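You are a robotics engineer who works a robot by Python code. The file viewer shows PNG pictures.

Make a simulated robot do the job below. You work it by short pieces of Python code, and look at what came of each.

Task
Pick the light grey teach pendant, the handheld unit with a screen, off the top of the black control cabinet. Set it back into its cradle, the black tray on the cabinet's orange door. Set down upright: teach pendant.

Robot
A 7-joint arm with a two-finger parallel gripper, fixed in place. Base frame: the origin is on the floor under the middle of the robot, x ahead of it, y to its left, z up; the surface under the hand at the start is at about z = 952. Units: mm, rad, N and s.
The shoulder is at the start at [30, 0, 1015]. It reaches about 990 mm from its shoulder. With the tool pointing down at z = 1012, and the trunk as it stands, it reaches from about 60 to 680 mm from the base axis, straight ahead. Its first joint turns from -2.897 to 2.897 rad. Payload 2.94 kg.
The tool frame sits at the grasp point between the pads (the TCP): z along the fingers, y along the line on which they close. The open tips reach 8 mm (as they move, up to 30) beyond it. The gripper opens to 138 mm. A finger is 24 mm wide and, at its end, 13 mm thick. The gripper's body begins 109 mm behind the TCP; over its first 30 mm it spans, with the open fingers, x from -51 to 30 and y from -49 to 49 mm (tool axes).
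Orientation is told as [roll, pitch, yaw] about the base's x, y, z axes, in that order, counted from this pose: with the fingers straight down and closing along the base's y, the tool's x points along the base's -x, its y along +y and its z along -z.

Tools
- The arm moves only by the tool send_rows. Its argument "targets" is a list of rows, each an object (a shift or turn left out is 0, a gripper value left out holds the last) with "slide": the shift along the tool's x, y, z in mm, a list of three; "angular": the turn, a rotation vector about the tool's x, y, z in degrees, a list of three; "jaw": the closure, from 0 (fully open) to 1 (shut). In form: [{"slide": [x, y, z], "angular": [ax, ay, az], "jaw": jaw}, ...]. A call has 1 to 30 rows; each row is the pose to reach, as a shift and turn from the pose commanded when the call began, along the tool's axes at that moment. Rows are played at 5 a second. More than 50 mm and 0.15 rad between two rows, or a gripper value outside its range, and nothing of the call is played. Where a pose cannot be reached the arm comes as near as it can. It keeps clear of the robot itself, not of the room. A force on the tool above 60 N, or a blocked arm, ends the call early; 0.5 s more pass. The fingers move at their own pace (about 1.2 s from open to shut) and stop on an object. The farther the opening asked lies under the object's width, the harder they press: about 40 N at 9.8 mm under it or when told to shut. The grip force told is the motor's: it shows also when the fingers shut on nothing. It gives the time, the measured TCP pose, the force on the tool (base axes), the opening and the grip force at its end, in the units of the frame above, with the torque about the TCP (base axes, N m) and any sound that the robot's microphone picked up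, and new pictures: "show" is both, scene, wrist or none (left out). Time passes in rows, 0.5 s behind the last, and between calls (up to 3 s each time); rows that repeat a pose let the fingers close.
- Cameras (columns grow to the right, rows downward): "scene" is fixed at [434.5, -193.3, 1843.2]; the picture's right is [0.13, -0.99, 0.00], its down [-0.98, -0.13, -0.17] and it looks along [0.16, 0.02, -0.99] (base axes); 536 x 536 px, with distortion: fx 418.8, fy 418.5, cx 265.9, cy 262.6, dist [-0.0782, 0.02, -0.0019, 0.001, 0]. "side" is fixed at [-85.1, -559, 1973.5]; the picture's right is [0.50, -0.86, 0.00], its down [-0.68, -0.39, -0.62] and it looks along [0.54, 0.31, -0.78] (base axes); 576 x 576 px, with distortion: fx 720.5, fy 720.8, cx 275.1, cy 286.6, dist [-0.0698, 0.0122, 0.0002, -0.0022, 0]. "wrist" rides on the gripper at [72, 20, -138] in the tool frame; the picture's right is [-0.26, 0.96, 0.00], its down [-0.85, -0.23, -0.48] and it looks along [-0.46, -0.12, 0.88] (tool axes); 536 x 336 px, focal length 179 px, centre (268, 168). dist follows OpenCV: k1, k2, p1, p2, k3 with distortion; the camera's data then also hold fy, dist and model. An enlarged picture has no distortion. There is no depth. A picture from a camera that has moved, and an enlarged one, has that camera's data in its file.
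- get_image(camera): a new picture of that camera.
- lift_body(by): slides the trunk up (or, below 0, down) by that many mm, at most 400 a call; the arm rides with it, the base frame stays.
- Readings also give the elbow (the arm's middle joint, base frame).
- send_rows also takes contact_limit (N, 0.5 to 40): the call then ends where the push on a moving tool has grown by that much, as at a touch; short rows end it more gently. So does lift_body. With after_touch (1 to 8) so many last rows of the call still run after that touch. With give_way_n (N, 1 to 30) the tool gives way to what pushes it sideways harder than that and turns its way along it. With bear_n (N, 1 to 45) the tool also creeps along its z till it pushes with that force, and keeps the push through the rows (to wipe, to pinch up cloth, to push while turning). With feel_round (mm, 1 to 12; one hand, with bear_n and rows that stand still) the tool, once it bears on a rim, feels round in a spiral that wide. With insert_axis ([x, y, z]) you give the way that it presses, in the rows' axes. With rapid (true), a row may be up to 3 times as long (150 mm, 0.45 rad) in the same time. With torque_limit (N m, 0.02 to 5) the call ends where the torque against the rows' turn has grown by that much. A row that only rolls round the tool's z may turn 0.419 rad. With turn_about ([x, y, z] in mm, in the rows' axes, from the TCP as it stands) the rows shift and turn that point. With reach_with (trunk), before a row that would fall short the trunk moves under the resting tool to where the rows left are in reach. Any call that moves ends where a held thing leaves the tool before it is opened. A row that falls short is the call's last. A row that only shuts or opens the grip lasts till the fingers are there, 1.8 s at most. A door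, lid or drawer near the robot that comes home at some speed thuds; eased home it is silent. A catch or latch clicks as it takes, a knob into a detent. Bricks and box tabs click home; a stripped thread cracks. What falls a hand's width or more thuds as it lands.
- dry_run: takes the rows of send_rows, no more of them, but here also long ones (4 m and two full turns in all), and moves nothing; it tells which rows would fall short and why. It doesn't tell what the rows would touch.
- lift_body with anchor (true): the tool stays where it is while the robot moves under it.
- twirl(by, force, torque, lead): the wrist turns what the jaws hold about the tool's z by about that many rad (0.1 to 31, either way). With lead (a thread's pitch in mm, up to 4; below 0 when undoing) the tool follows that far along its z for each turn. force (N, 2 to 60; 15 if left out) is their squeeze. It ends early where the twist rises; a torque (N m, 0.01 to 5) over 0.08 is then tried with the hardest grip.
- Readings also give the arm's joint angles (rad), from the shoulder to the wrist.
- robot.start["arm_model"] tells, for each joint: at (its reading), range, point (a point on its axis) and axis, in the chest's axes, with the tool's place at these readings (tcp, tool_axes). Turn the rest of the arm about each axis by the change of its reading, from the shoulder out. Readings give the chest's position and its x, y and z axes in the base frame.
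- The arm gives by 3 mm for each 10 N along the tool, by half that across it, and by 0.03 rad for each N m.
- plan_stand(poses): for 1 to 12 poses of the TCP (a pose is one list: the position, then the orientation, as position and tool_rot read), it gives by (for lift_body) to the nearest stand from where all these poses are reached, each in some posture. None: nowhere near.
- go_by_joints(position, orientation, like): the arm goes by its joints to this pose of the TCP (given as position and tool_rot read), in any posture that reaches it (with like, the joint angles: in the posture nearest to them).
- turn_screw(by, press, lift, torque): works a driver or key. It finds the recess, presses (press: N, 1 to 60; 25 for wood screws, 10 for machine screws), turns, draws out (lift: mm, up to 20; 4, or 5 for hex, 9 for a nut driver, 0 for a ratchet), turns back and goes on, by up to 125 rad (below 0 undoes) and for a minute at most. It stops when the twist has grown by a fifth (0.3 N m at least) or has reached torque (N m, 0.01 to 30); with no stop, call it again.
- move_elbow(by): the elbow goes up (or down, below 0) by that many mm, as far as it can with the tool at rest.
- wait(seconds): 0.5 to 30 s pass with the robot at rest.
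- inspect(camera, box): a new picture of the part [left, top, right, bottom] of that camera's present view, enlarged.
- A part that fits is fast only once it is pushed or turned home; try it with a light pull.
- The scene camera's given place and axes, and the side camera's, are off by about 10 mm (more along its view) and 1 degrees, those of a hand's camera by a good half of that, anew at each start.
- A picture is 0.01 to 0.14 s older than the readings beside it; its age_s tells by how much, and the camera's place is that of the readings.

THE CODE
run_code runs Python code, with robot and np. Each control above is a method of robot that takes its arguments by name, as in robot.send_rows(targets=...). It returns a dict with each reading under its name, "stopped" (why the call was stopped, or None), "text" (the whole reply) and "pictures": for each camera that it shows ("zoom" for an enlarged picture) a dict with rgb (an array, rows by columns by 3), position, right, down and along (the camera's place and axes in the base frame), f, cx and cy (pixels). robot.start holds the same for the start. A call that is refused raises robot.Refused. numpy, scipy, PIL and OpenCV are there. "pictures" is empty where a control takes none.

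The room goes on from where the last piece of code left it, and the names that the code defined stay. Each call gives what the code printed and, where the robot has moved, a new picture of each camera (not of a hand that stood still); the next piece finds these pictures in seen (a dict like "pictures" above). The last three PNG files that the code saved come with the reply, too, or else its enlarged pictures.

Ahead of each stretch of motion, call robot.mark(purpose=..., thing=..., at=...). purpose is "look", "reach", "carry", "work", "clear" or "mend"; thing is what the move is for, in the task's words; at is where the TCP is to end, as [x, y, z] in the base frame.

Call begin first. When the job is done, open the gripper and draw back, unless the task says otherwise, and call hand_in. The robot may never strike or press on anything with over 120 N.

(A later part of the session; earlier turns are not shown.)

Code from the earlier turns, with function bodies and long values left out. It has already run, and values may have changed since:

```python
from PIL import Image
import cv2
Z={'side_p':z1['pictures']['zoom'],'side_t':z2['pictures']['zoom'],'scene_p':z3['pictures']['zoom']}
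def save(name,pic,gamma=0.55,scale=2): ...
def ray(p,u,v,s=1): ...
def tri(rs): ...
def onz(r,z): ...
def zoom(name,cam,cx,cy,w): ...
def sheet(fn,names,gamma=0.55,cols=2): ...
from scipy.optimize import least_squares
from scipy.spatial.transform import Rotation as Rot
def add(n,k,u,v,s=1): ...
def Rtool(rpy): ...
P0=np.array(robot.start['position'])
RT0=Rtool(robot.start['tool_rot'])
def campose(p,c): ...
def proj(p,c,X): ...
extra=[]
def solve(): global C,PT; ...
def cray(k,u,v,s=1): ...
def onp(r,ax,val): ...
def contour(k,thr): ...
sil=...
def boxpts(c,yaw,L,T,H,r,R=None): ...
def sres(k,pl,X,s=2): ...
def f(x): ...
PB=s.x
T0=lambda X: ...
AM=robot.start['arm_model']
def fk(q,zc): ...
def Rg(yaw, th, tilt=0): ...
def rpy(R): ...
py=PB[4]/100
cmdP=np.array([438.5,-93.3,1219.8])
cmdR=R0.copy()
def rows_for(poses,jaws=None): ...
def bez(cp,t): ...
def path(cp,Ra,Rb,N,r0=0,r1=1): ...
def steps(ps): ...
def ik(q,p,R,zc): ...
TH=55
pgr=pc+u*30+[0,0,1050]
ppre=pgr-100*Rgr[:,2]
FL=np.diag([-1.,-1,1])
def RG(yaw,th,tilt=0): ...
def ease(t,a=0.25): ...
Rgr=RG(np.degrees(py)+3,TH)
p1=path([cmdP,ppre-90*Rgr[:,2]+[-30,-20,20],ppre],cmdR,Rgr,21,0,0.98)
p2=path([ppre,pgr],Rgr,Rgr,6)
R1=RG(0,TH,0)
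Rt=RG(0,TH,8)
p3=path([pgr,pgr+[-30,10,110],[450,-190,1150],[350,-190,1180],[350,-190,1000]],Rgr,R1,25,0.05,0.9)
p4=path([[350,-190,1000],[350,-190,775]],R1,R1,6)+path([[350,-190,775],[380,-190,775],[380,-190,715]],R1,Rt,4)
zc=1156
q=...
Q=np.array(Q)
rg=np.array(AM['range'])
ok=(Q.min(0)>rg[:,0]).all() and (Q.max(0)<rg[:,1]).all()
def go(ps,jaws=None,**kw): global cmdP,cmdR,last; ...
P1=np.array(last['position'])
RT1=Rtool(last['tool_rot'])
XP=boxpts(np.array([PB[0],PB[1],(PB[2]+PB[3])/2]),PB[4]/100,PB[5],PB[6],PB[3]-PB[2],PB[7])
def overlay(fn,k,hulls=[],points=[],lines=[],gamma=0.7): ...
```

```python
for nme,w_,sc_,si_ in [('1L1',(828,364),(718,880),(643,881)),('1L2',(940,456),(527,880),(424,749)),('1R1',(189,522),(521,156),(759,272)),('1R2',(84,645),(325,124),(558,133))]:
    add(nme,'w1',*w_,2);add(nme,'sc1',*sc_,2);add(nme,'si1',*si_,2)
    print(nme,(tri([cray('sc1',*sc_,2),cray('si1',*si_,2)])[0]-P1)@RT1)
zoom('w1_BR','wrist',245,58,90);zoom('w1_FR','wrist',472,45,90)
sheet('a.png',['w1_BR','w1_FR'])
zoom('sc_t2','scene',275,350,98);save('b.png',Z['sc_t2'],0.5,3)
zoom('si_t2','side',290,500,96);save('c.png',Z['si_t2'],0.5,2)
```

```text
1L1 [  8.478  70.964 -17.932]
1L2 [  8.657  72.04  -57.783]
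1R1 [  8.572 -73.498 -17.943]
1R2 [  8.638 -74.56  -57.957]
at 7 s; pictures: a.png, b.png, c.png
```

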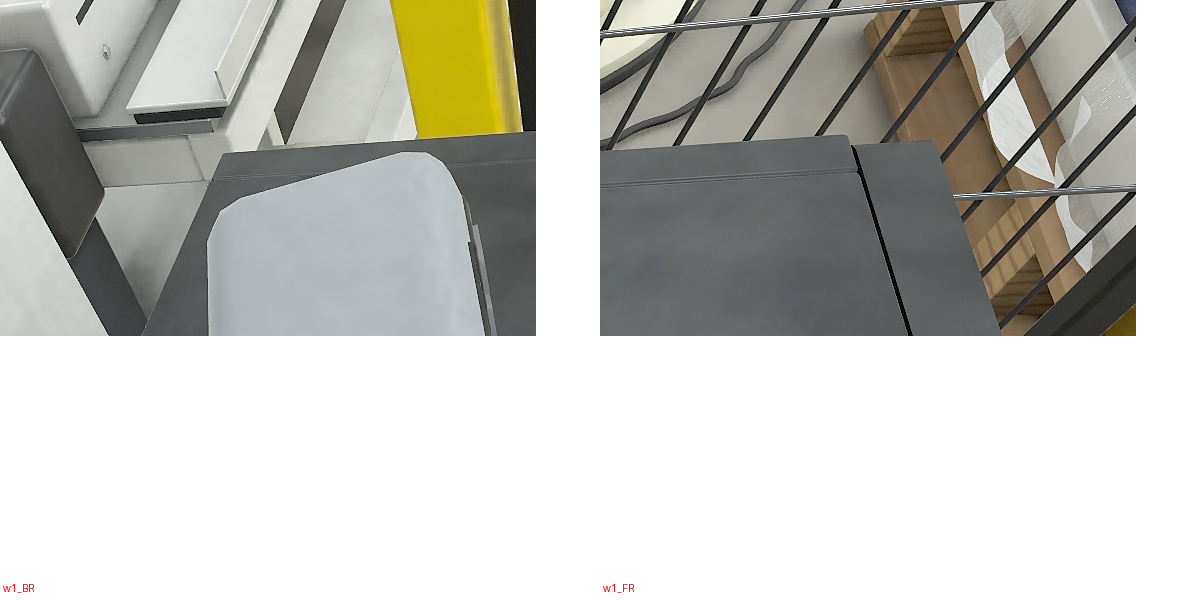

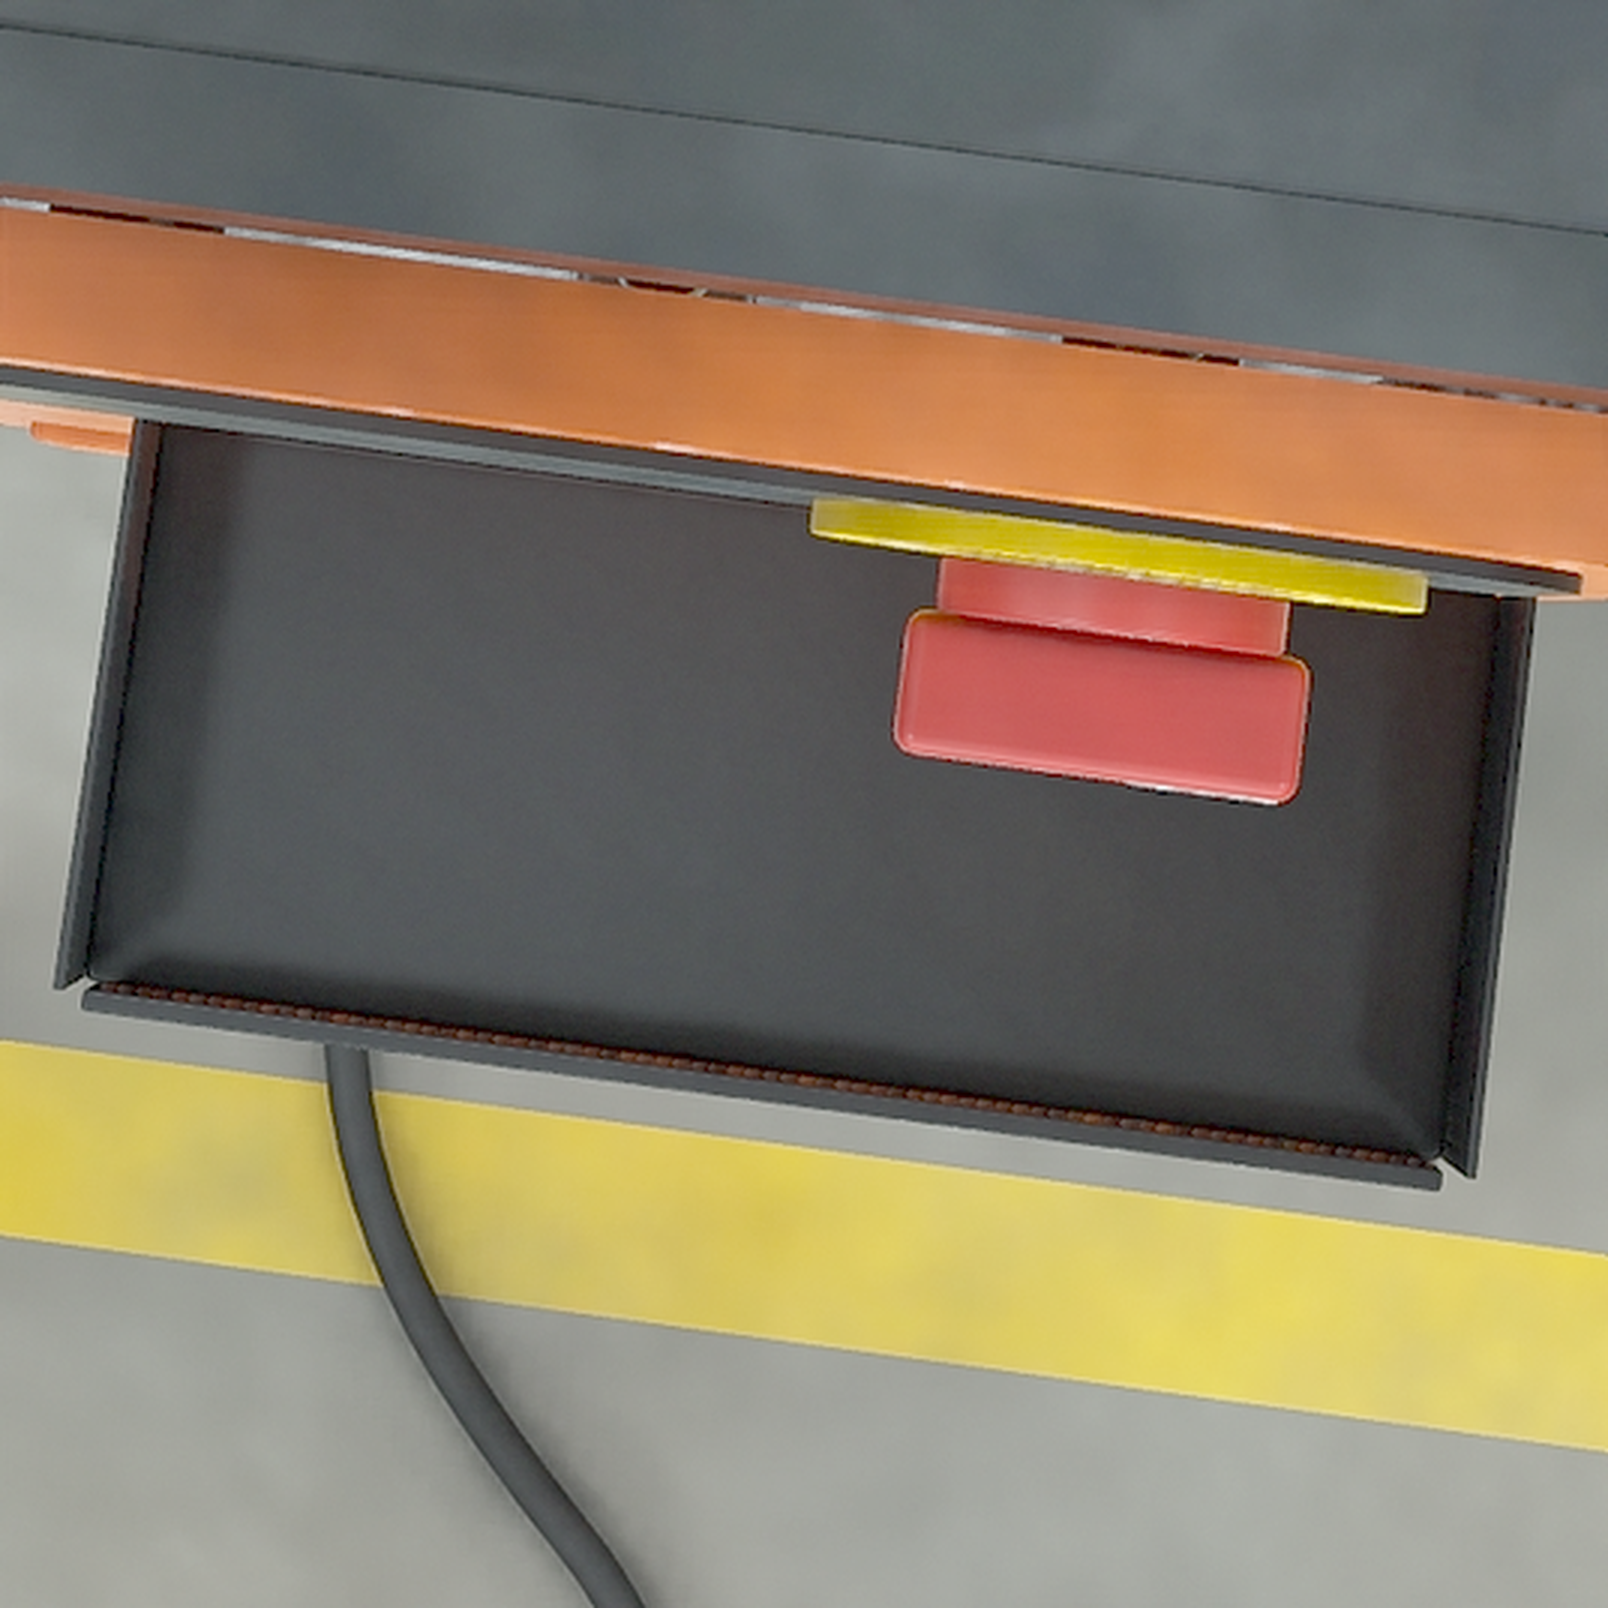

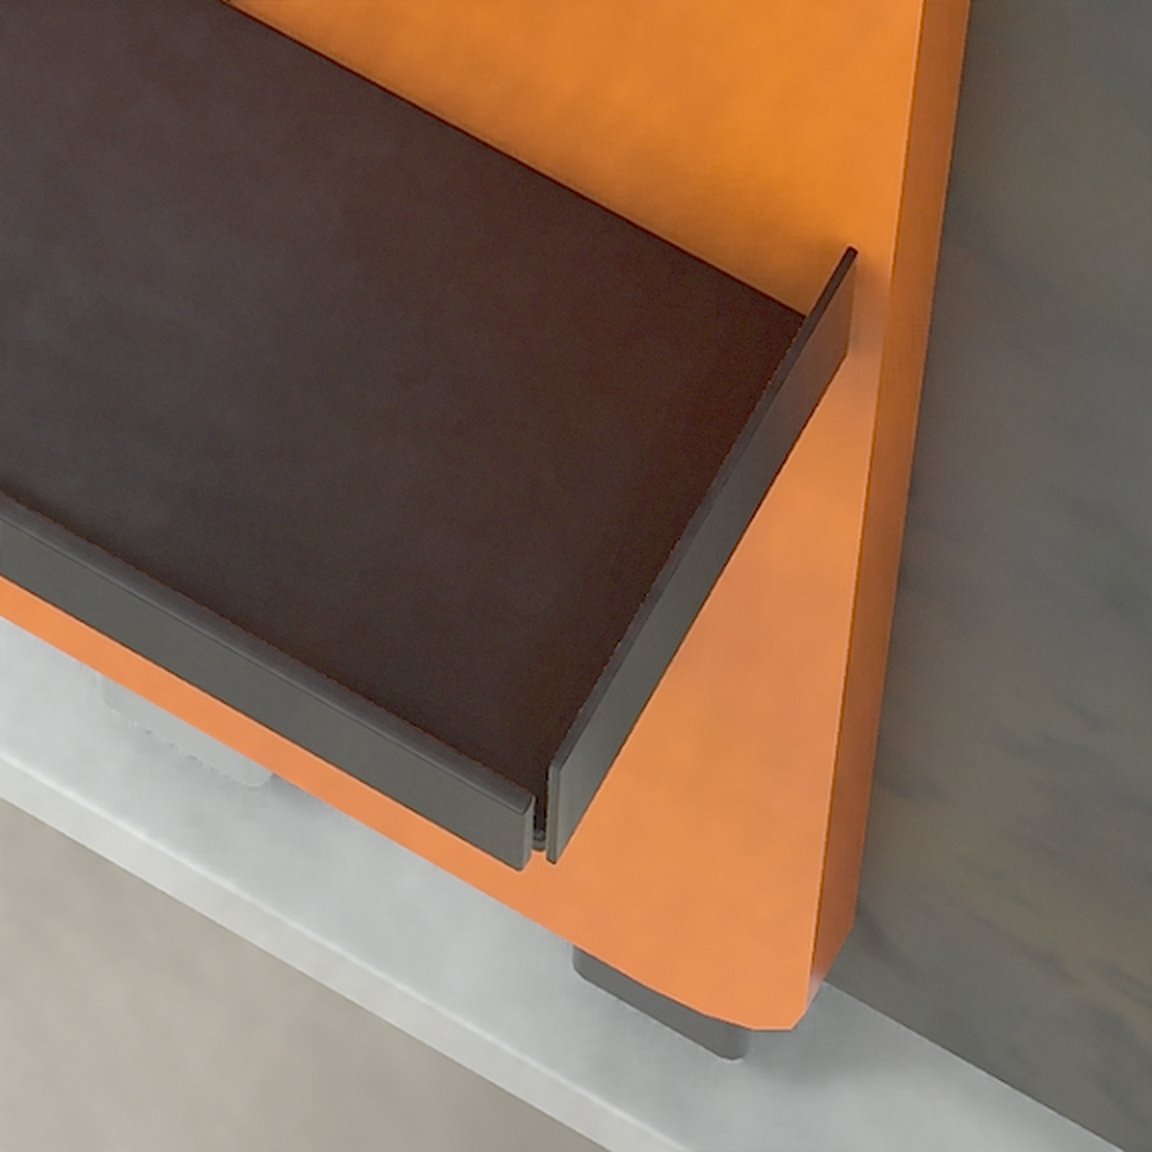

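```python
add('BR','w1_BR',211,181);add('FR','w1_FR',258,173)
def ex1(C,P):
    T=lambda n:(P[n]-P1)@RT1;T0_=lambda n:(P[n]-P0)@RT0
    r=[]
    for a,b in(('1L1','1R1'),('1L2','1R2')): r+=list((T(a)-T(b)*[1,-1,1])/0.5)
    r+=[(T(n)[0]-T0_('hR1')[0])/0.5 for n in('1L1','1R1','1L2','1R2')]
    return r
extra.append(ex1);solve()
sil['w1']=[(407,200),(409,350),(412,480),(480,52),(580,160),(615,340),(470,582),(580,599),(412,80),(545,43),(650,580),(510,607),(419,535)]
sil['sc1']=[(900,408),(1050,378),(665,680),(685,780),(900,947),(662,465)]
sil['si1']=[(1000,722),(1120,737),(730,850),(696,1100),(778,724)]
s=least_squares(f,PB,diff_step=1e-3)
print(s.x,s.fun.round(1));PB=s.x
zt=PT['Lwall front top'][2]
for nm,uv,z in [('L out',(54,988),zt),('L in',(68,988),zt),('R out',(1476,1177),zt),('R in',(1462,1172),zt),('L out back',(134,425),zt),('R out back',(1535,602),zt),('lip out',(700,1091),PT['front L top'][2]),('lip in',(702,1075),PT['front L top'][2]),('floorL',(90,978),zt-35),('floorR',(1438,1155),zt-35)]:
    print(nm,onp(cray('sc_t2',*uv,3),2,z))
```

```text
cost 27.653892874177174 103
scene [  5.903   6.12  -18.145] [ 0.819 -0.347  0.35 ]
side [-0.269  5.091 -0.046] [-0.203  0.355  0.143]
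wrist [  5.477   0.827 -10.066] [ 0.019 -0.254 -0.006]
Lwall front top [350.1 -96.7 658.7] sd [0.8 0.9 1.9] [0.2, 0.2, 0.5]
Rwall front top [ 349.4 -343.   658.5] sd [0.8 1.1 2. ] [1.2, 1.5, 0.4]
front L top [ 347.  -101.   645.9] sd [0.8 0.9 2.1] [0.7, 1.1, 0.6]
front R top [ 346.7 -338.8  645.8] sd [0.8 1.  2.1] [0.2, 0.5, 1.5]
Lwall back top [448.4 -97.2 658.8] sd [0.9 0.9 2. ] [0.3, 0.5]
Rwall back top [ 448.4 -343.2  658.7] sd [0.8 1.  2. ] [0.2, 0.3]
knob R [ 412.3 -289.2  840. ] sd [1.3 1.3 3.7] [0.9, 0.2, 1.2]
knob L [ 412.5 -230.9  839.7] sd [1.3 1.3 4. ] [1.4, 0.9, 1.9]
scr TL [ 767.8 -129.6 1063.6] sd [0.7 0.6 1.3] [0.3, 0.2]
scr TR [ 819.5 -278.6 1063.6] sd [0.8 0.8 1.3] [0.3, 0.1]
scr BL [ 767.7 -129.6  981.2] sd [0.7 0.6 1.2] [0.2, 0.0, 0.1]
scr BR [ 819.5 -278.7  981.3] sd [0.8 0.8 1.2] [0.5, 0.5, 0.3]
FR [ 491.1 -460.5  962.6] sd [0.7 0.9 1.2] [0.7, 0.2, 0.9, 0.4]
BR [1000.3 -461.3  962.4] sd [1.1 1.3 1.1] [0.8, 0.2, 0.7]
BL [1001.3  420.1  962.6] sd [1.8 1.1 1.3] [0.3, 0.5]
FL [492.1 419.4 962.6] sd [1.  1.2 1.3] [0.3, 0.3]
tp1 [ 291.9 -649.6    1.1] sd [1.3 2.1 2. ] [0.1, 0.3]
tp2 [ 241.7 -649.7    1.1] sd [1.4 2.1 2. ] [0.2, 0.4]
tp3 [ 241.6 -569.1    1. ] sd [1.4 2.  2. ] [0.0, 0.1]
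tp4 [292.8 418.4   0.4] sd [1.6 2.  2. ] [0.3, 0.7]
hL1 [ 425.5  -10.7 1248.2] sd [0.7 0.4 1.2] [0.3, 0.5]
hL2 [ 425.6   -9.5 1287.8] sd [0.7 0.4 1.1] [0.1]
hR1 [ 425.1 -175.8 1248. ] sd [0.6 0.4 1.1] [1.2, 1.1]
hR2 [ 425.5 -176.8 1287.7] sd [0.7 0.4 1. ] [0.1, 0.3]
padLa [ 426.5  -24.3 1212.4] sd [0.5 0.6 1. ] [1.2, 0.8]
padLb [ 450.2  -24.5 1212.5] sd [0.6 0.7 1.1] [0.8, 0.9]
padRa [ 426.5 -162.2 1212.5] sd [0.6 0.7 1.1] [0.8]
padRb [ 450.2 -162.1 1212.6] sd [0.7 0.8 1.1] [0.5]
1L1 [ 716.3 -107.4 1129.1] sd [0.4 0.6 0.9] [1.4, 0.7, 0.3]
1L2 [ 702.9  -77.7 1152.2] sd [0.4 0.6 0.9] [0.6, 0.8, 0.7]
1R1 [ 850.3  -52.  1128.9] sd [0.5 0.6 0.9] [1.0, 0.2, 0.5]
1R2 [ 838.7  -21.5 1152.1] sd [0.5 0.6 0.9] [0.7, 0.3, 0.3]
[ 828.858 -191.735  964.721 1074.425   33.766  235.029   75.385   14.112] [-1.  -0.4  0.2  0.8  0.5  1.5 -0.8 -0.5 -0.9 -1.7 -0.7  0.7 -1.1  0.9  0.2 -0.1 -1.  -1.2 -0.8 -0.3 -0.2 -0.   0.4  0.5  2.1  1.6  0.7  0.4 -0.3
  0.2  0.4 -0.  -0.2 -2.1 -0.9 -1.   0.1 -0.3 -0.3  0.8  0.9 -0.5  0.3 -0.1  0.2 -0.6  0.6  0.3 -0.5  0.2  0.6  0.6 -0.6  0.9 -0.3  0.   0.1 -0.5
 -0.8  0.8  0.1  0.  -0.1  0.5  0.3  0.4]
L out [349.8 -96.3 658.7]
L in [350.1 -98.7 658.7]
R out [ 349.7 -343.7  658.7]
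R in [ 350.2 -341.3  658.7]
L out back [447.  -96.4 658.7]
R out back [ 447.8 -343.7  658.7]
lip out [ 346.  -209.5  645.9]
lip in [ 348.8 -209.5  645.9]
floorL [350.1 -99.4 623.7]
floorR [ 350.3 -340.8  623.7]
at 7 s; pictures: none, as the robot has not moved
```

```python
pc=np.array([PB[0],PB[1],0]);py=PB[4]/100;u=np.array([-np.sin(py),np.cos(py),0]);n=np.array([np.cos(py),np.sin(py),0])
pgr=pc+u*29+[0,0,1055.5]+np.array([0.5,1.2,1.4])
p2=path([cmdP,pgr],cmdR,Rgr,7)
d=robot.dry_run(targets=rows_for(p2))['text'];print(d)
if d.startswith('every'):
    robot.mark(purpose='reach',thing='teach pendant',at=[float(x) for x in pgr])
    r=go(p2+[p2[-1]],[None]*7+[1.0])
```

```text
every row is in reach
t: 10.9
position: [817.7, -164.4, 1057.0]
tool_rot: [0.005, 0.957, 1.963]
wrist_force: [-3.9, 1.3, 2.6]
moment: [-0.19, 0.02, -0.16]
opening: 75.4
grip_force: 38.2
joint angles: [-0.058, 1.283, 0.003, 0.412, -0.969, 1.234, -1.662]
elbow: [385.3, 21.5, 1223.5]
joints allow a turn about the tool's z of: [4.712, -1.396]
trunk travel left (down, up): [-375.0, 79.0]
chest position: [0.2, -0.1, 1153.2]
chest axes: [[1.0, 0.0, 0.0004], [0.0, 1.0, 0.0001], [-0.0004, -0.0001, 1.0]]
stopped None err [-2.051 -1.227  0.1  ] [ 0.092  0.216 -0.224]
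at 11 s; pictures: scene, wrist, side
```

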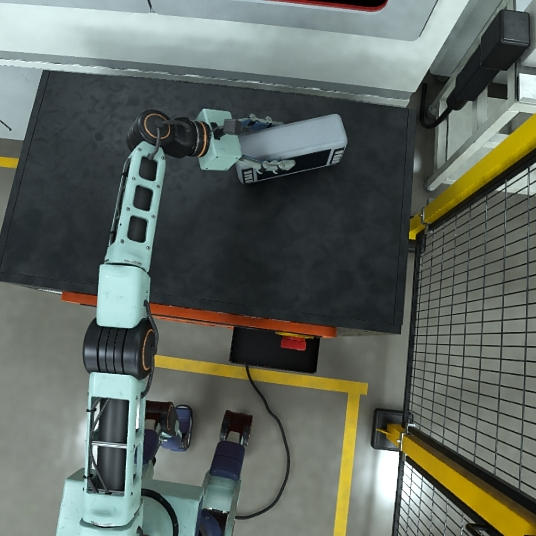

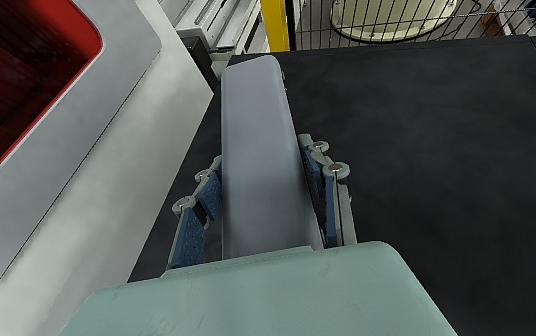

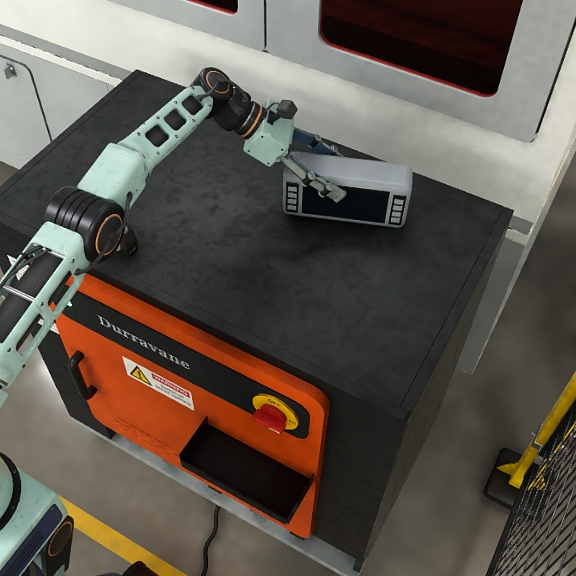

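```python
P2=np.array(last['position']);RT2=Rtool(last['tool_rot'])
zoom('w2','wrist',270,155,340);zoom('sc2','scene',287,148,130);zoom('si2','side',345,185,145)
overlay('a.png','w2');overlay('b.png','sc2');overlay('c.png','si2')
```

```text
at 11 s; pictures: a.png, b.png, c.png
```

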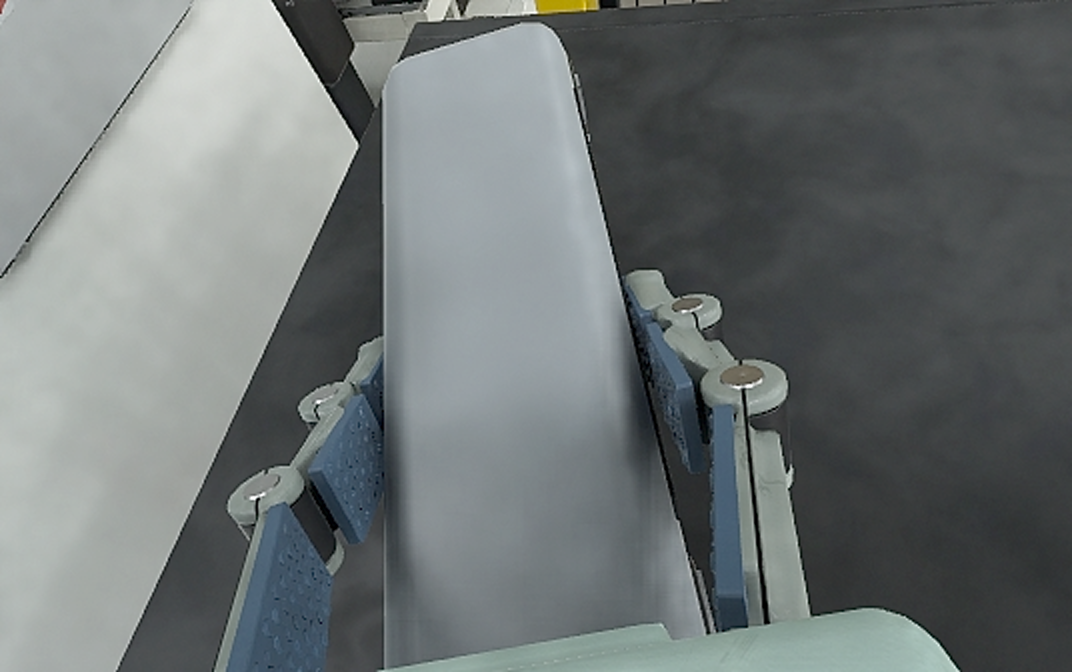

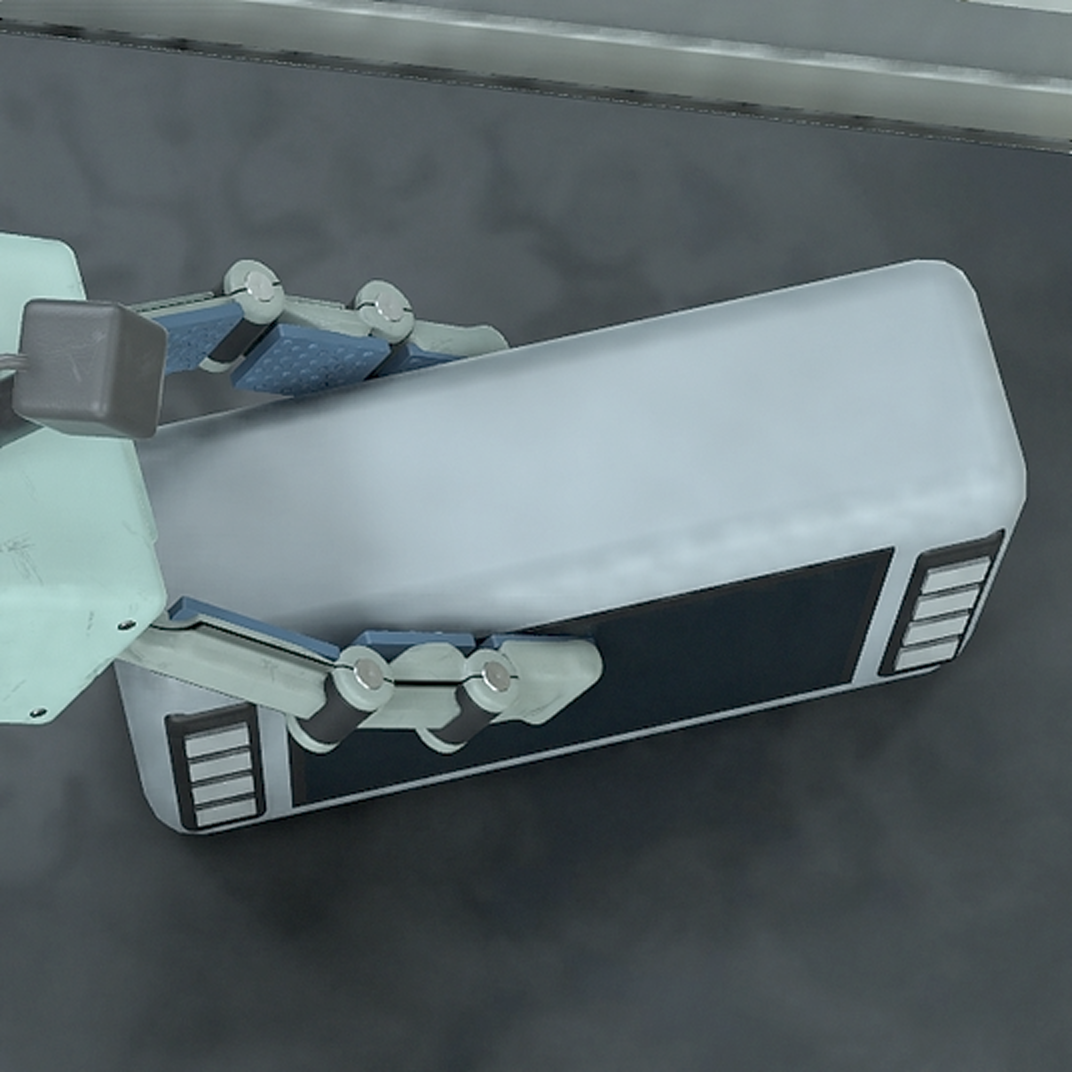

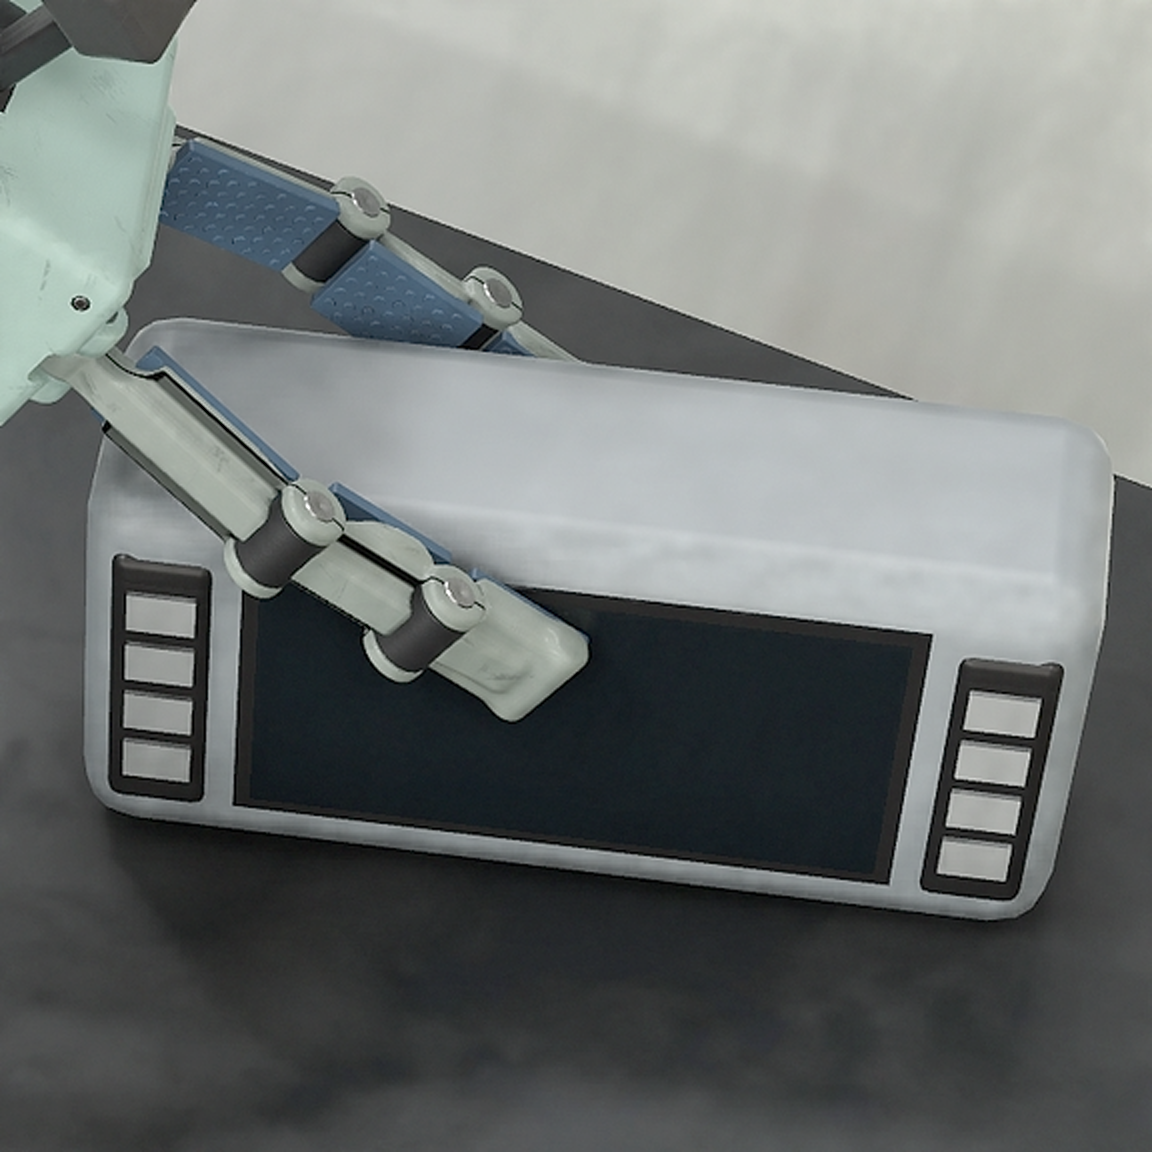

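```python
pl=cmdP+[-60,-5,55]
ps=path([cmdP,cmdP+[-6,0,45],pl],cmdR,RG(19,TH),7,0.4,1)
d=robot.dry_run(targets=rows_for(ps))['text'];print(d)
if d.startswith('every'):
    robot.mark(purpose='carry',thing='teach pendant',at=[380,-191,718])
    r=go(ps)
    P3=np.array(last['position']);RT3=Rtool(last['tool_rot'])
    zoom('w3','wrist',270,155,340);zoom('sc3','scene',287,172,145);zoom('si3','side',330,187,155)
    overlay('a.png','w3');overlay('b.png','sc3');overlay('c.png','si3')
```

```text
every row is in reach
t: 13.1
position: [760.0, -168.4, 1112.5]
tool_rot: [0.006, 0.964, 1.907]
wrist_force: [0.4, -0.5, 0.0]
moment: [0.01, 0.0, 0.01]
opening: 3.4
grip_force: 1.9
joint angles: [-0.082, 0.96, -0.042, 0.892, -0.984, 1.185, -1.492]
elbow: [343.1, 24.5, 1330.8]
joints allow a turn about the tool's z of: [4.712, -1.571]
trunk travel left (down, up): [-373.0, 81.0]
chest position: [0.5, -0.1, 1153.2]
chest axes: [[1.0, 0.0, 0.0001], [0.0, 1.0, 0.0], [-0.0001, 0.0, 1.0]]
stopped in row 7: the held thing left the tool; the commanded pose is now the measured one
stopped stopped in row 7: the held thing left the tool; the commanded pose is now the measured one err [ 0.249 -0.227  0.6  ] [-0.285  0.109 -0.019]
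at 13 s; pictures: scene, wrist, side, a.png, b.png, c.png
```

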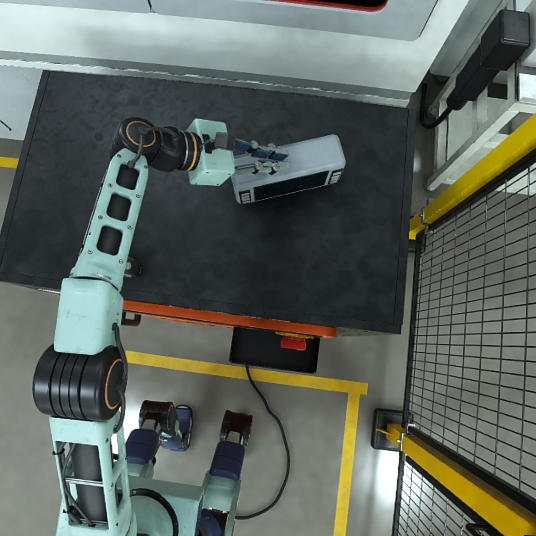

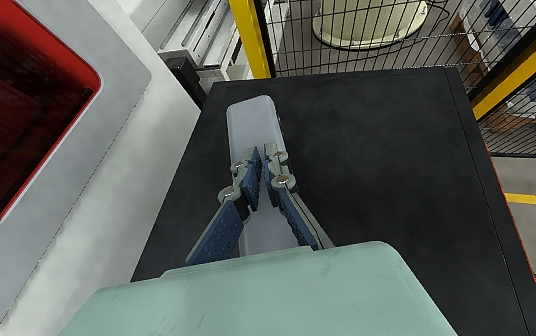

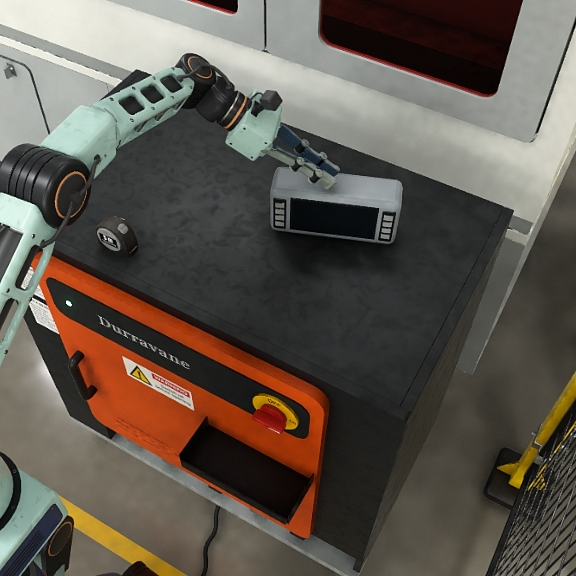

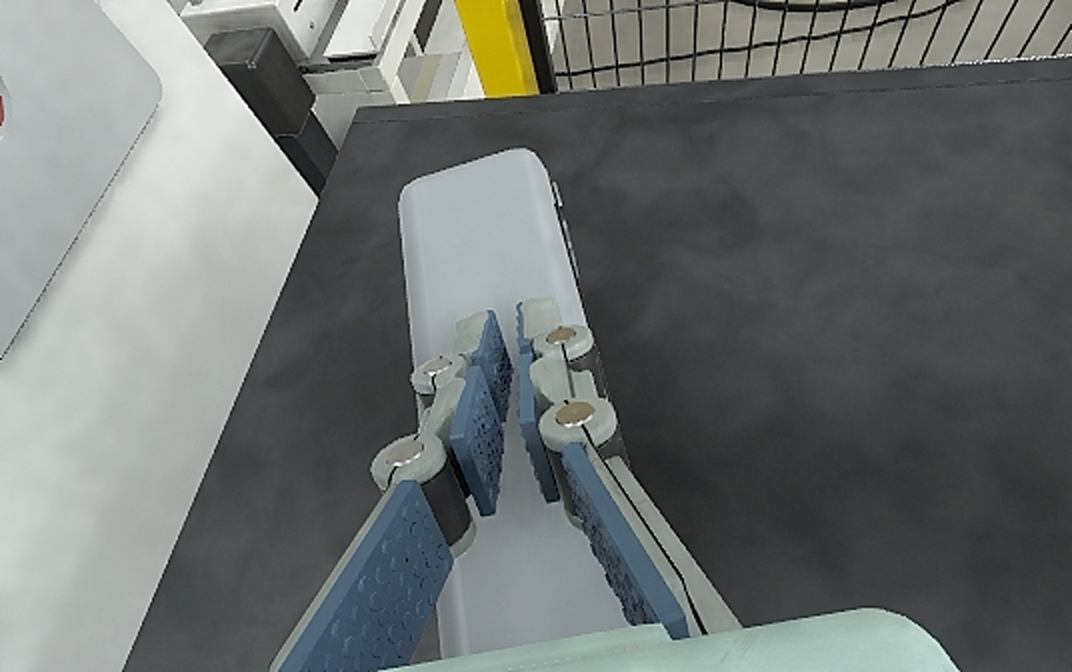

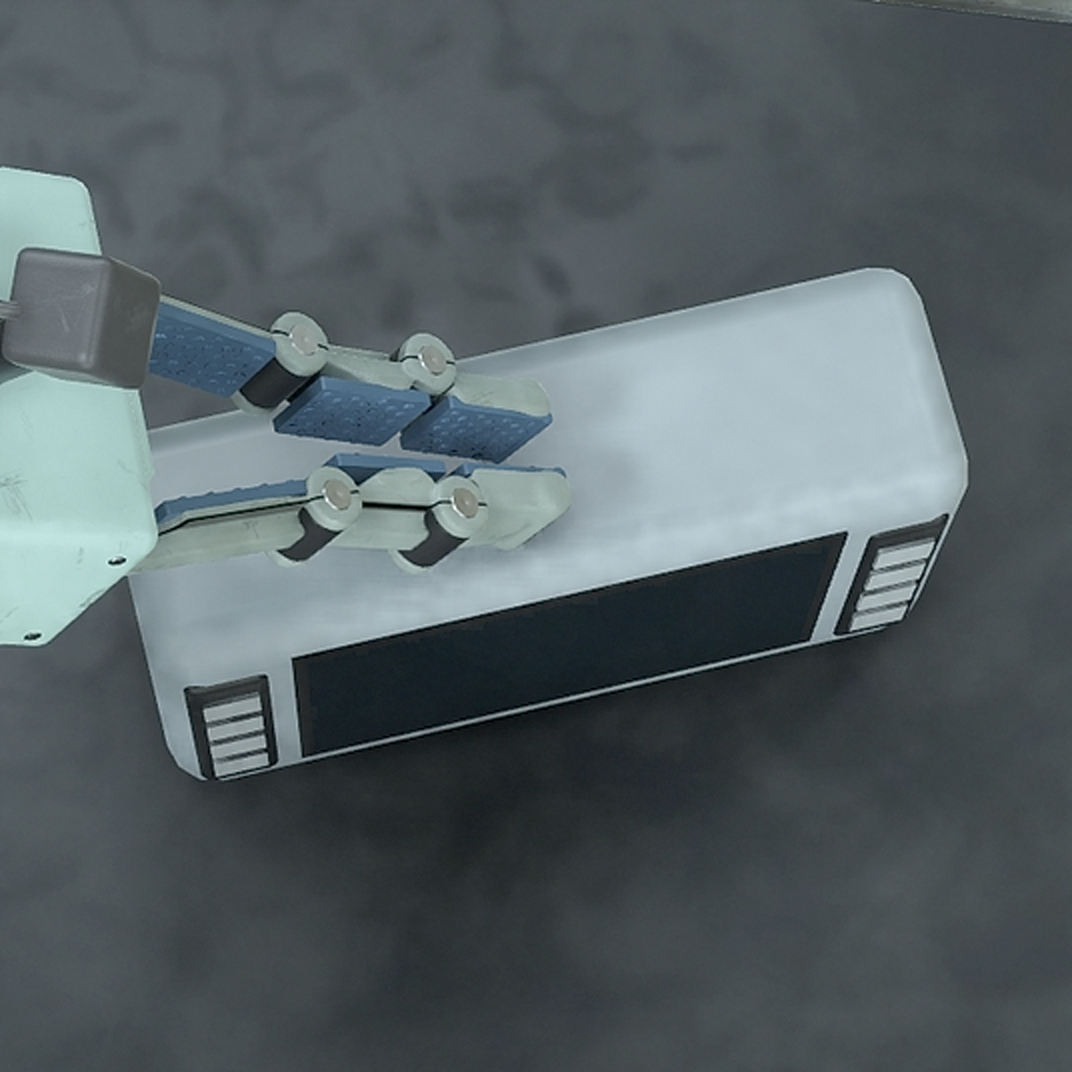

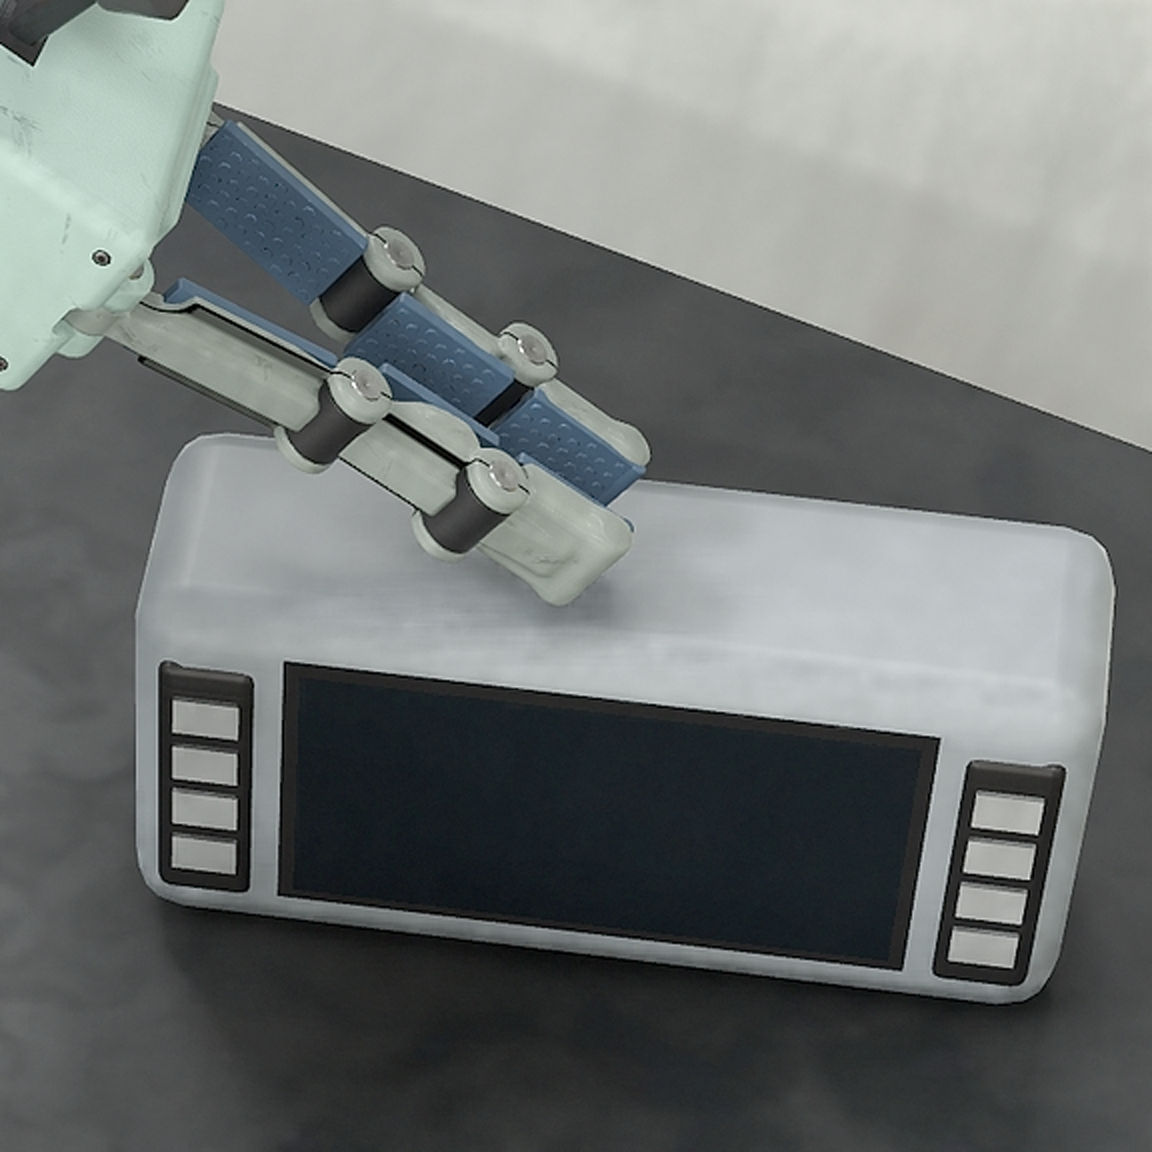

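```python
print(robot.start['text'][:0])
Rp0=Rot.from_euler('z',PB[4]/100).as_matrix();c0=np.array([PB[0],PB[1],(PB[2]+PB[3])/2])
SCR={k:(PT['scr '+k]-c0)@Rp0 for k in('TL','TR','BL','BR')};print(SCR)
BOX=boxpts(np.zeros(3),0,PB[5],PB[6],PB[3]-PB[2],PB[7])
def fitp(obs,sils,c_init,R_init):
    def g(x):
        R=Rot.from_rotvec((x[3:]-100)/100).as_matrix()@R_init;c=c_init+x[:3]-100;r=[]
        for k,nm,uv in obs: r+=list(proj(Z[k],C[Z[k]['cam']],c+R@SCR[nm])[0]-((np.array(uv)+.5)/2-.5))
        for k,pl in sils.items(): r+=sres(k,pl,BOX@R.T+c)
        return np.array(r)
    s=least_squares(g,np.ones(6)*100,diff_step=1e-3)
    R=Rot.from_rotvec((s.x[3:]-100)/100).as_matrix()@R_init;c=c_init+s.x[:3]-100
    print('res',s.fun.round(1));print('centre',c.round(1),'xyz deg',Rot.from_matrix(R).as_euler('xyz',degrees=True).round(2))
    return c,R
c2,Rp2=fitp([('sc2','TR',(895,547)),('sc2','BR',(854,683)),('sc2','BL',(294,806)),('si2','TR',(933,634)),('si2','BR',(889,884)),('si2','BL',(233,805))],{},c0,Rp0)
c3,Rp3=fitp([('sc3','TL',(292,658)),('sc3','TR',(847,532)),('sc3','BR',(811,640)),('sc3','BL',(302,757)),('si3','TL',(284,661)),('si3','TR',(940,738)),('si3','BR',(901,970)),('si3','BL',(278,895))],{},c0,Rp0)
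print('moved',c3-c2)
for sc_,si_ in [((494,676),(461,592)),((367,673),(319,506)),((387,306),(495,292)),((258,287),(366,201))]:
    print('hinge in grip',(tri([cray('sc2',*sc_,2),cray('si2',*si_,2)])[0]-P2)@RT2)
print('pad tip',(tri([cray('sc3',552,418,2),cray('si3',646,470,2)])[0]-P3)@RT3,(tri([cray('sc3',400,432,2),cray('si3',495,440,2)])[0]-P3)@RT3)
py3=Rot.from_matrix(Rp3).as_euler('xyz',degrees=True)[2];u3=Rp3[:,1]
for th in(30,35,40,45):
    R=RG(py3,th);p=np.r_[c3[:2],1075-46]-13*R[:,2];w=p-272*R[:,2]
    print(th,p.round(1),w.round(),np.linalg.norm(w-[30,0,1153]).round(1))
```

```text
{'TL': array([-37.046,  78.879,  44.057]), 'TR': array([-37.608, -78.841,  44.043]), 'BL': array([-37.112,  78.873, -38.366]), 'BR': array([-37.673, -78.948, -38.318])}
res [ 0.2  0.1 -0.5 -0.1 -0.1  0.3 -0.3 -0.2  0.2  0.3  0.5 -0.2]
centre [ 829.5 -191.9 1020. ] xyz deg [-0.19  0.24 20.43]
res [-0.2  0.2  0.3 -0.1 -0.6  0.3  0.1 -0.1  0.   0.  -0.1 -0.1  0.5  0.2 -0.1 -0.1]
centre [ 782.1 -192.  1019.7] xyz deg [-0.07  0.09 20.82]
moved [-47.45   -0.097  -0.377]
hinge in grip [13.034 49.685 -9.032]
hinge in grip [ 13.029  50.764 -49.314]
hinge in grip [ 13.377 -52.675  -9.752]
hinge in grip [ 13.849 -53.262 -49.537]
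pad tip [13.746 -8.608 28.169] [-10.868 -15.024  -1.367]
30 [ 779.8 -185.9 1040.3] [ 731.  -59. 1276.] 714.5
35 [ 779.4 -185.  1039.6] [ 724.  -39. 1262.] 703.6
40 [ 779.1 -184.2 1039. ] [ 717.  -21. 1247.] 693.7
45 [ 778.8 -183.4 1038.2] [ 710.   -4. 1231.] 684.8
at 13 s; pictures: none, as the robot has not moved
```

```python
TH=40
Rgr=RG(py3,TH);pgr=np.r_[c3[:2],1075-47]-13*Rgr[:,2]+[0.5,0.5,0]
pa=np.array([774,-171,1116.])
ps=path([cmdP,pa],cmdR,Rgr,5)+path([pa,pgr],Rgr,Rgr,7)
d=robot.dry_run(targets=rows_for(ps))['text'];print(d)
if d.startswith('every'):
    robot.mark(purpose='mend',thing='teach pendant',at=[float(x) for x in pgr])
    r=go(ps,[0.25]*len(ps))
```

```text
every row is in reach
t: 16.6
position: [779.3, -183.3, 1036.3]
tool_rot: [-0.003, 0.698, 1.937]
wrist_force: [-0.5, -1.1, 0.9]
moment: [0.02, 0.01, 0.05]
opening: 102.9
grip_force: 0.0
joint angles: [0.061, 1.103, 0.093, 0.679, -0.792, 1.173, -1.717]
elbow: [367.3, -16.9, 1286.1]
joints allow a turn about the tool's z of: [4.887, -1.222]
trunk travel left (down, up): [-373.0, 81.0]
chest position: [0.5, -0.1, 1153.2]
chest axes: [[1.0, 0.0, 0.0001], [0.0, 1.0, 0.0], [-0.0001, 0.0, 1.0]]
stopped None err [-0.297  0.397 -1.659] [ 0.054 -0.12   0.269]
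at 17 s; pictures: scene, wrist, side
```

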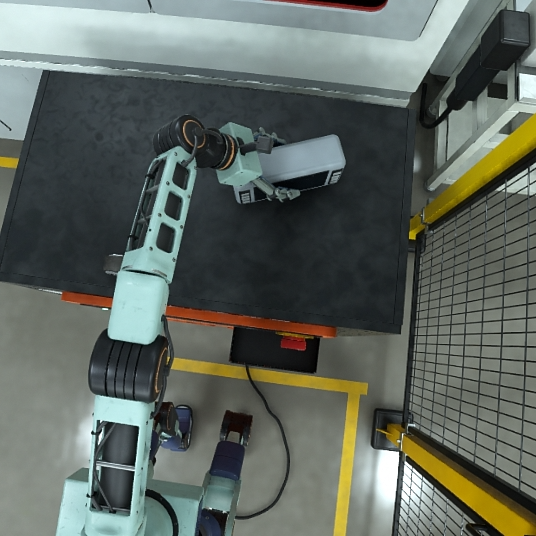

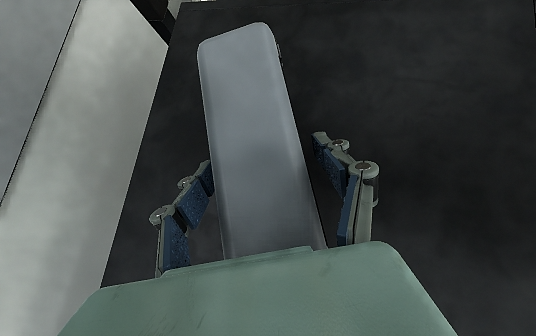

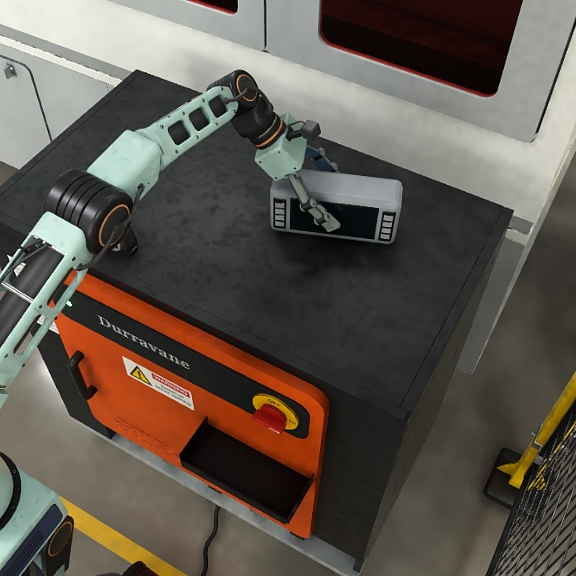

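```python
robot.mark(purpose='mend',thing='teach pendant',at=[float(x) for x in pgr+[0,0,10]])
r=go([(cmdP,cmdR)],[1.0])
P4=np.array(last['position']);RT4=Rtool(last['tool_rot'])
zoom('w4','wrist',270,130,380);zoom('si4','side',335,205,150)
if 70<r['opening']<80 and np.linalg.norm(r['wrist_force'])<25:
    r=go(path([cmdP,cmdP+[0,0,10]],cmdR,cmdR,4))
P5=np.array(last['position']);RT5=Rtool(last['tool_rot'])
zoom('w5','wrist',270,130,380);zoom('si5','side',335,205,150);zoom('sc5','scene',287,168,135)
overlay('a.png','si4');overlay('b.png','si5');overlay('c.png','sc5')
```

```text
t: 17.8
position: [778.9, -184.7, 1038.5]
tool_rot: [-0.002, 0.698, 1.935]
wrist_force: [-2.5, 0.6, 0.3]
mean force: [-1.65, 0.21, 0.61]
moment: [-0.04, 0.01, 0.04]
opening: 74.8
grip_force: 38.8
joint angles: [0.061, 1.108, 0.093, 0.667, -0.791, 1.182, -1.723]
elbow: [369.2, -15.7, 1283.7]
joints allow a turn about the tool's z of: [4.887, -1.222]
trunk travel left (down, up): [-373.0, 81.0]
chest position: [0.1, -0.1, 1153.2]
chest axes: [[1.0, 0.0, 0.0005], [0.0, 1.0, 0.0], [-0.0005, 0.0, 1.0]]
stopped None err [-0.697 -1.003  0.541] [ 0.038 -0.079  0.118]
t: 19.1
position: [780.3, -185.2, 1043.3]
tool_rot: [0.001, 0.695, 1.935]
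wrist_force: [0.2, 0.0, -10.9]
moment: [0.11, 0.07, 0.0]
opening: 74.8
grip_force: 39.1
joint angles: [0.061, 1.112, 0.096, 0.639, -0.784, 1.201, -1.742]
elbow: [366.9, -19.7, 1283.4]
joints allow a turn about the tool's z of: [4.887, -1.222]
trunk travel left (down, up): [-373.0, 81.0]
chest position: [1.2, -1.0, 1152.6]
chest axes: [[1.0, 0.0, -0.0015], [0.0, 1.0, 0.0004], [0.0015, -0.0004, 1.0]]
stopped None err [ 0.703 -1.503 -4.659] [0.152 0.105 0.007]
at 19 s; pictures: scene, wrist, side, a.png, b.png, c.png
```

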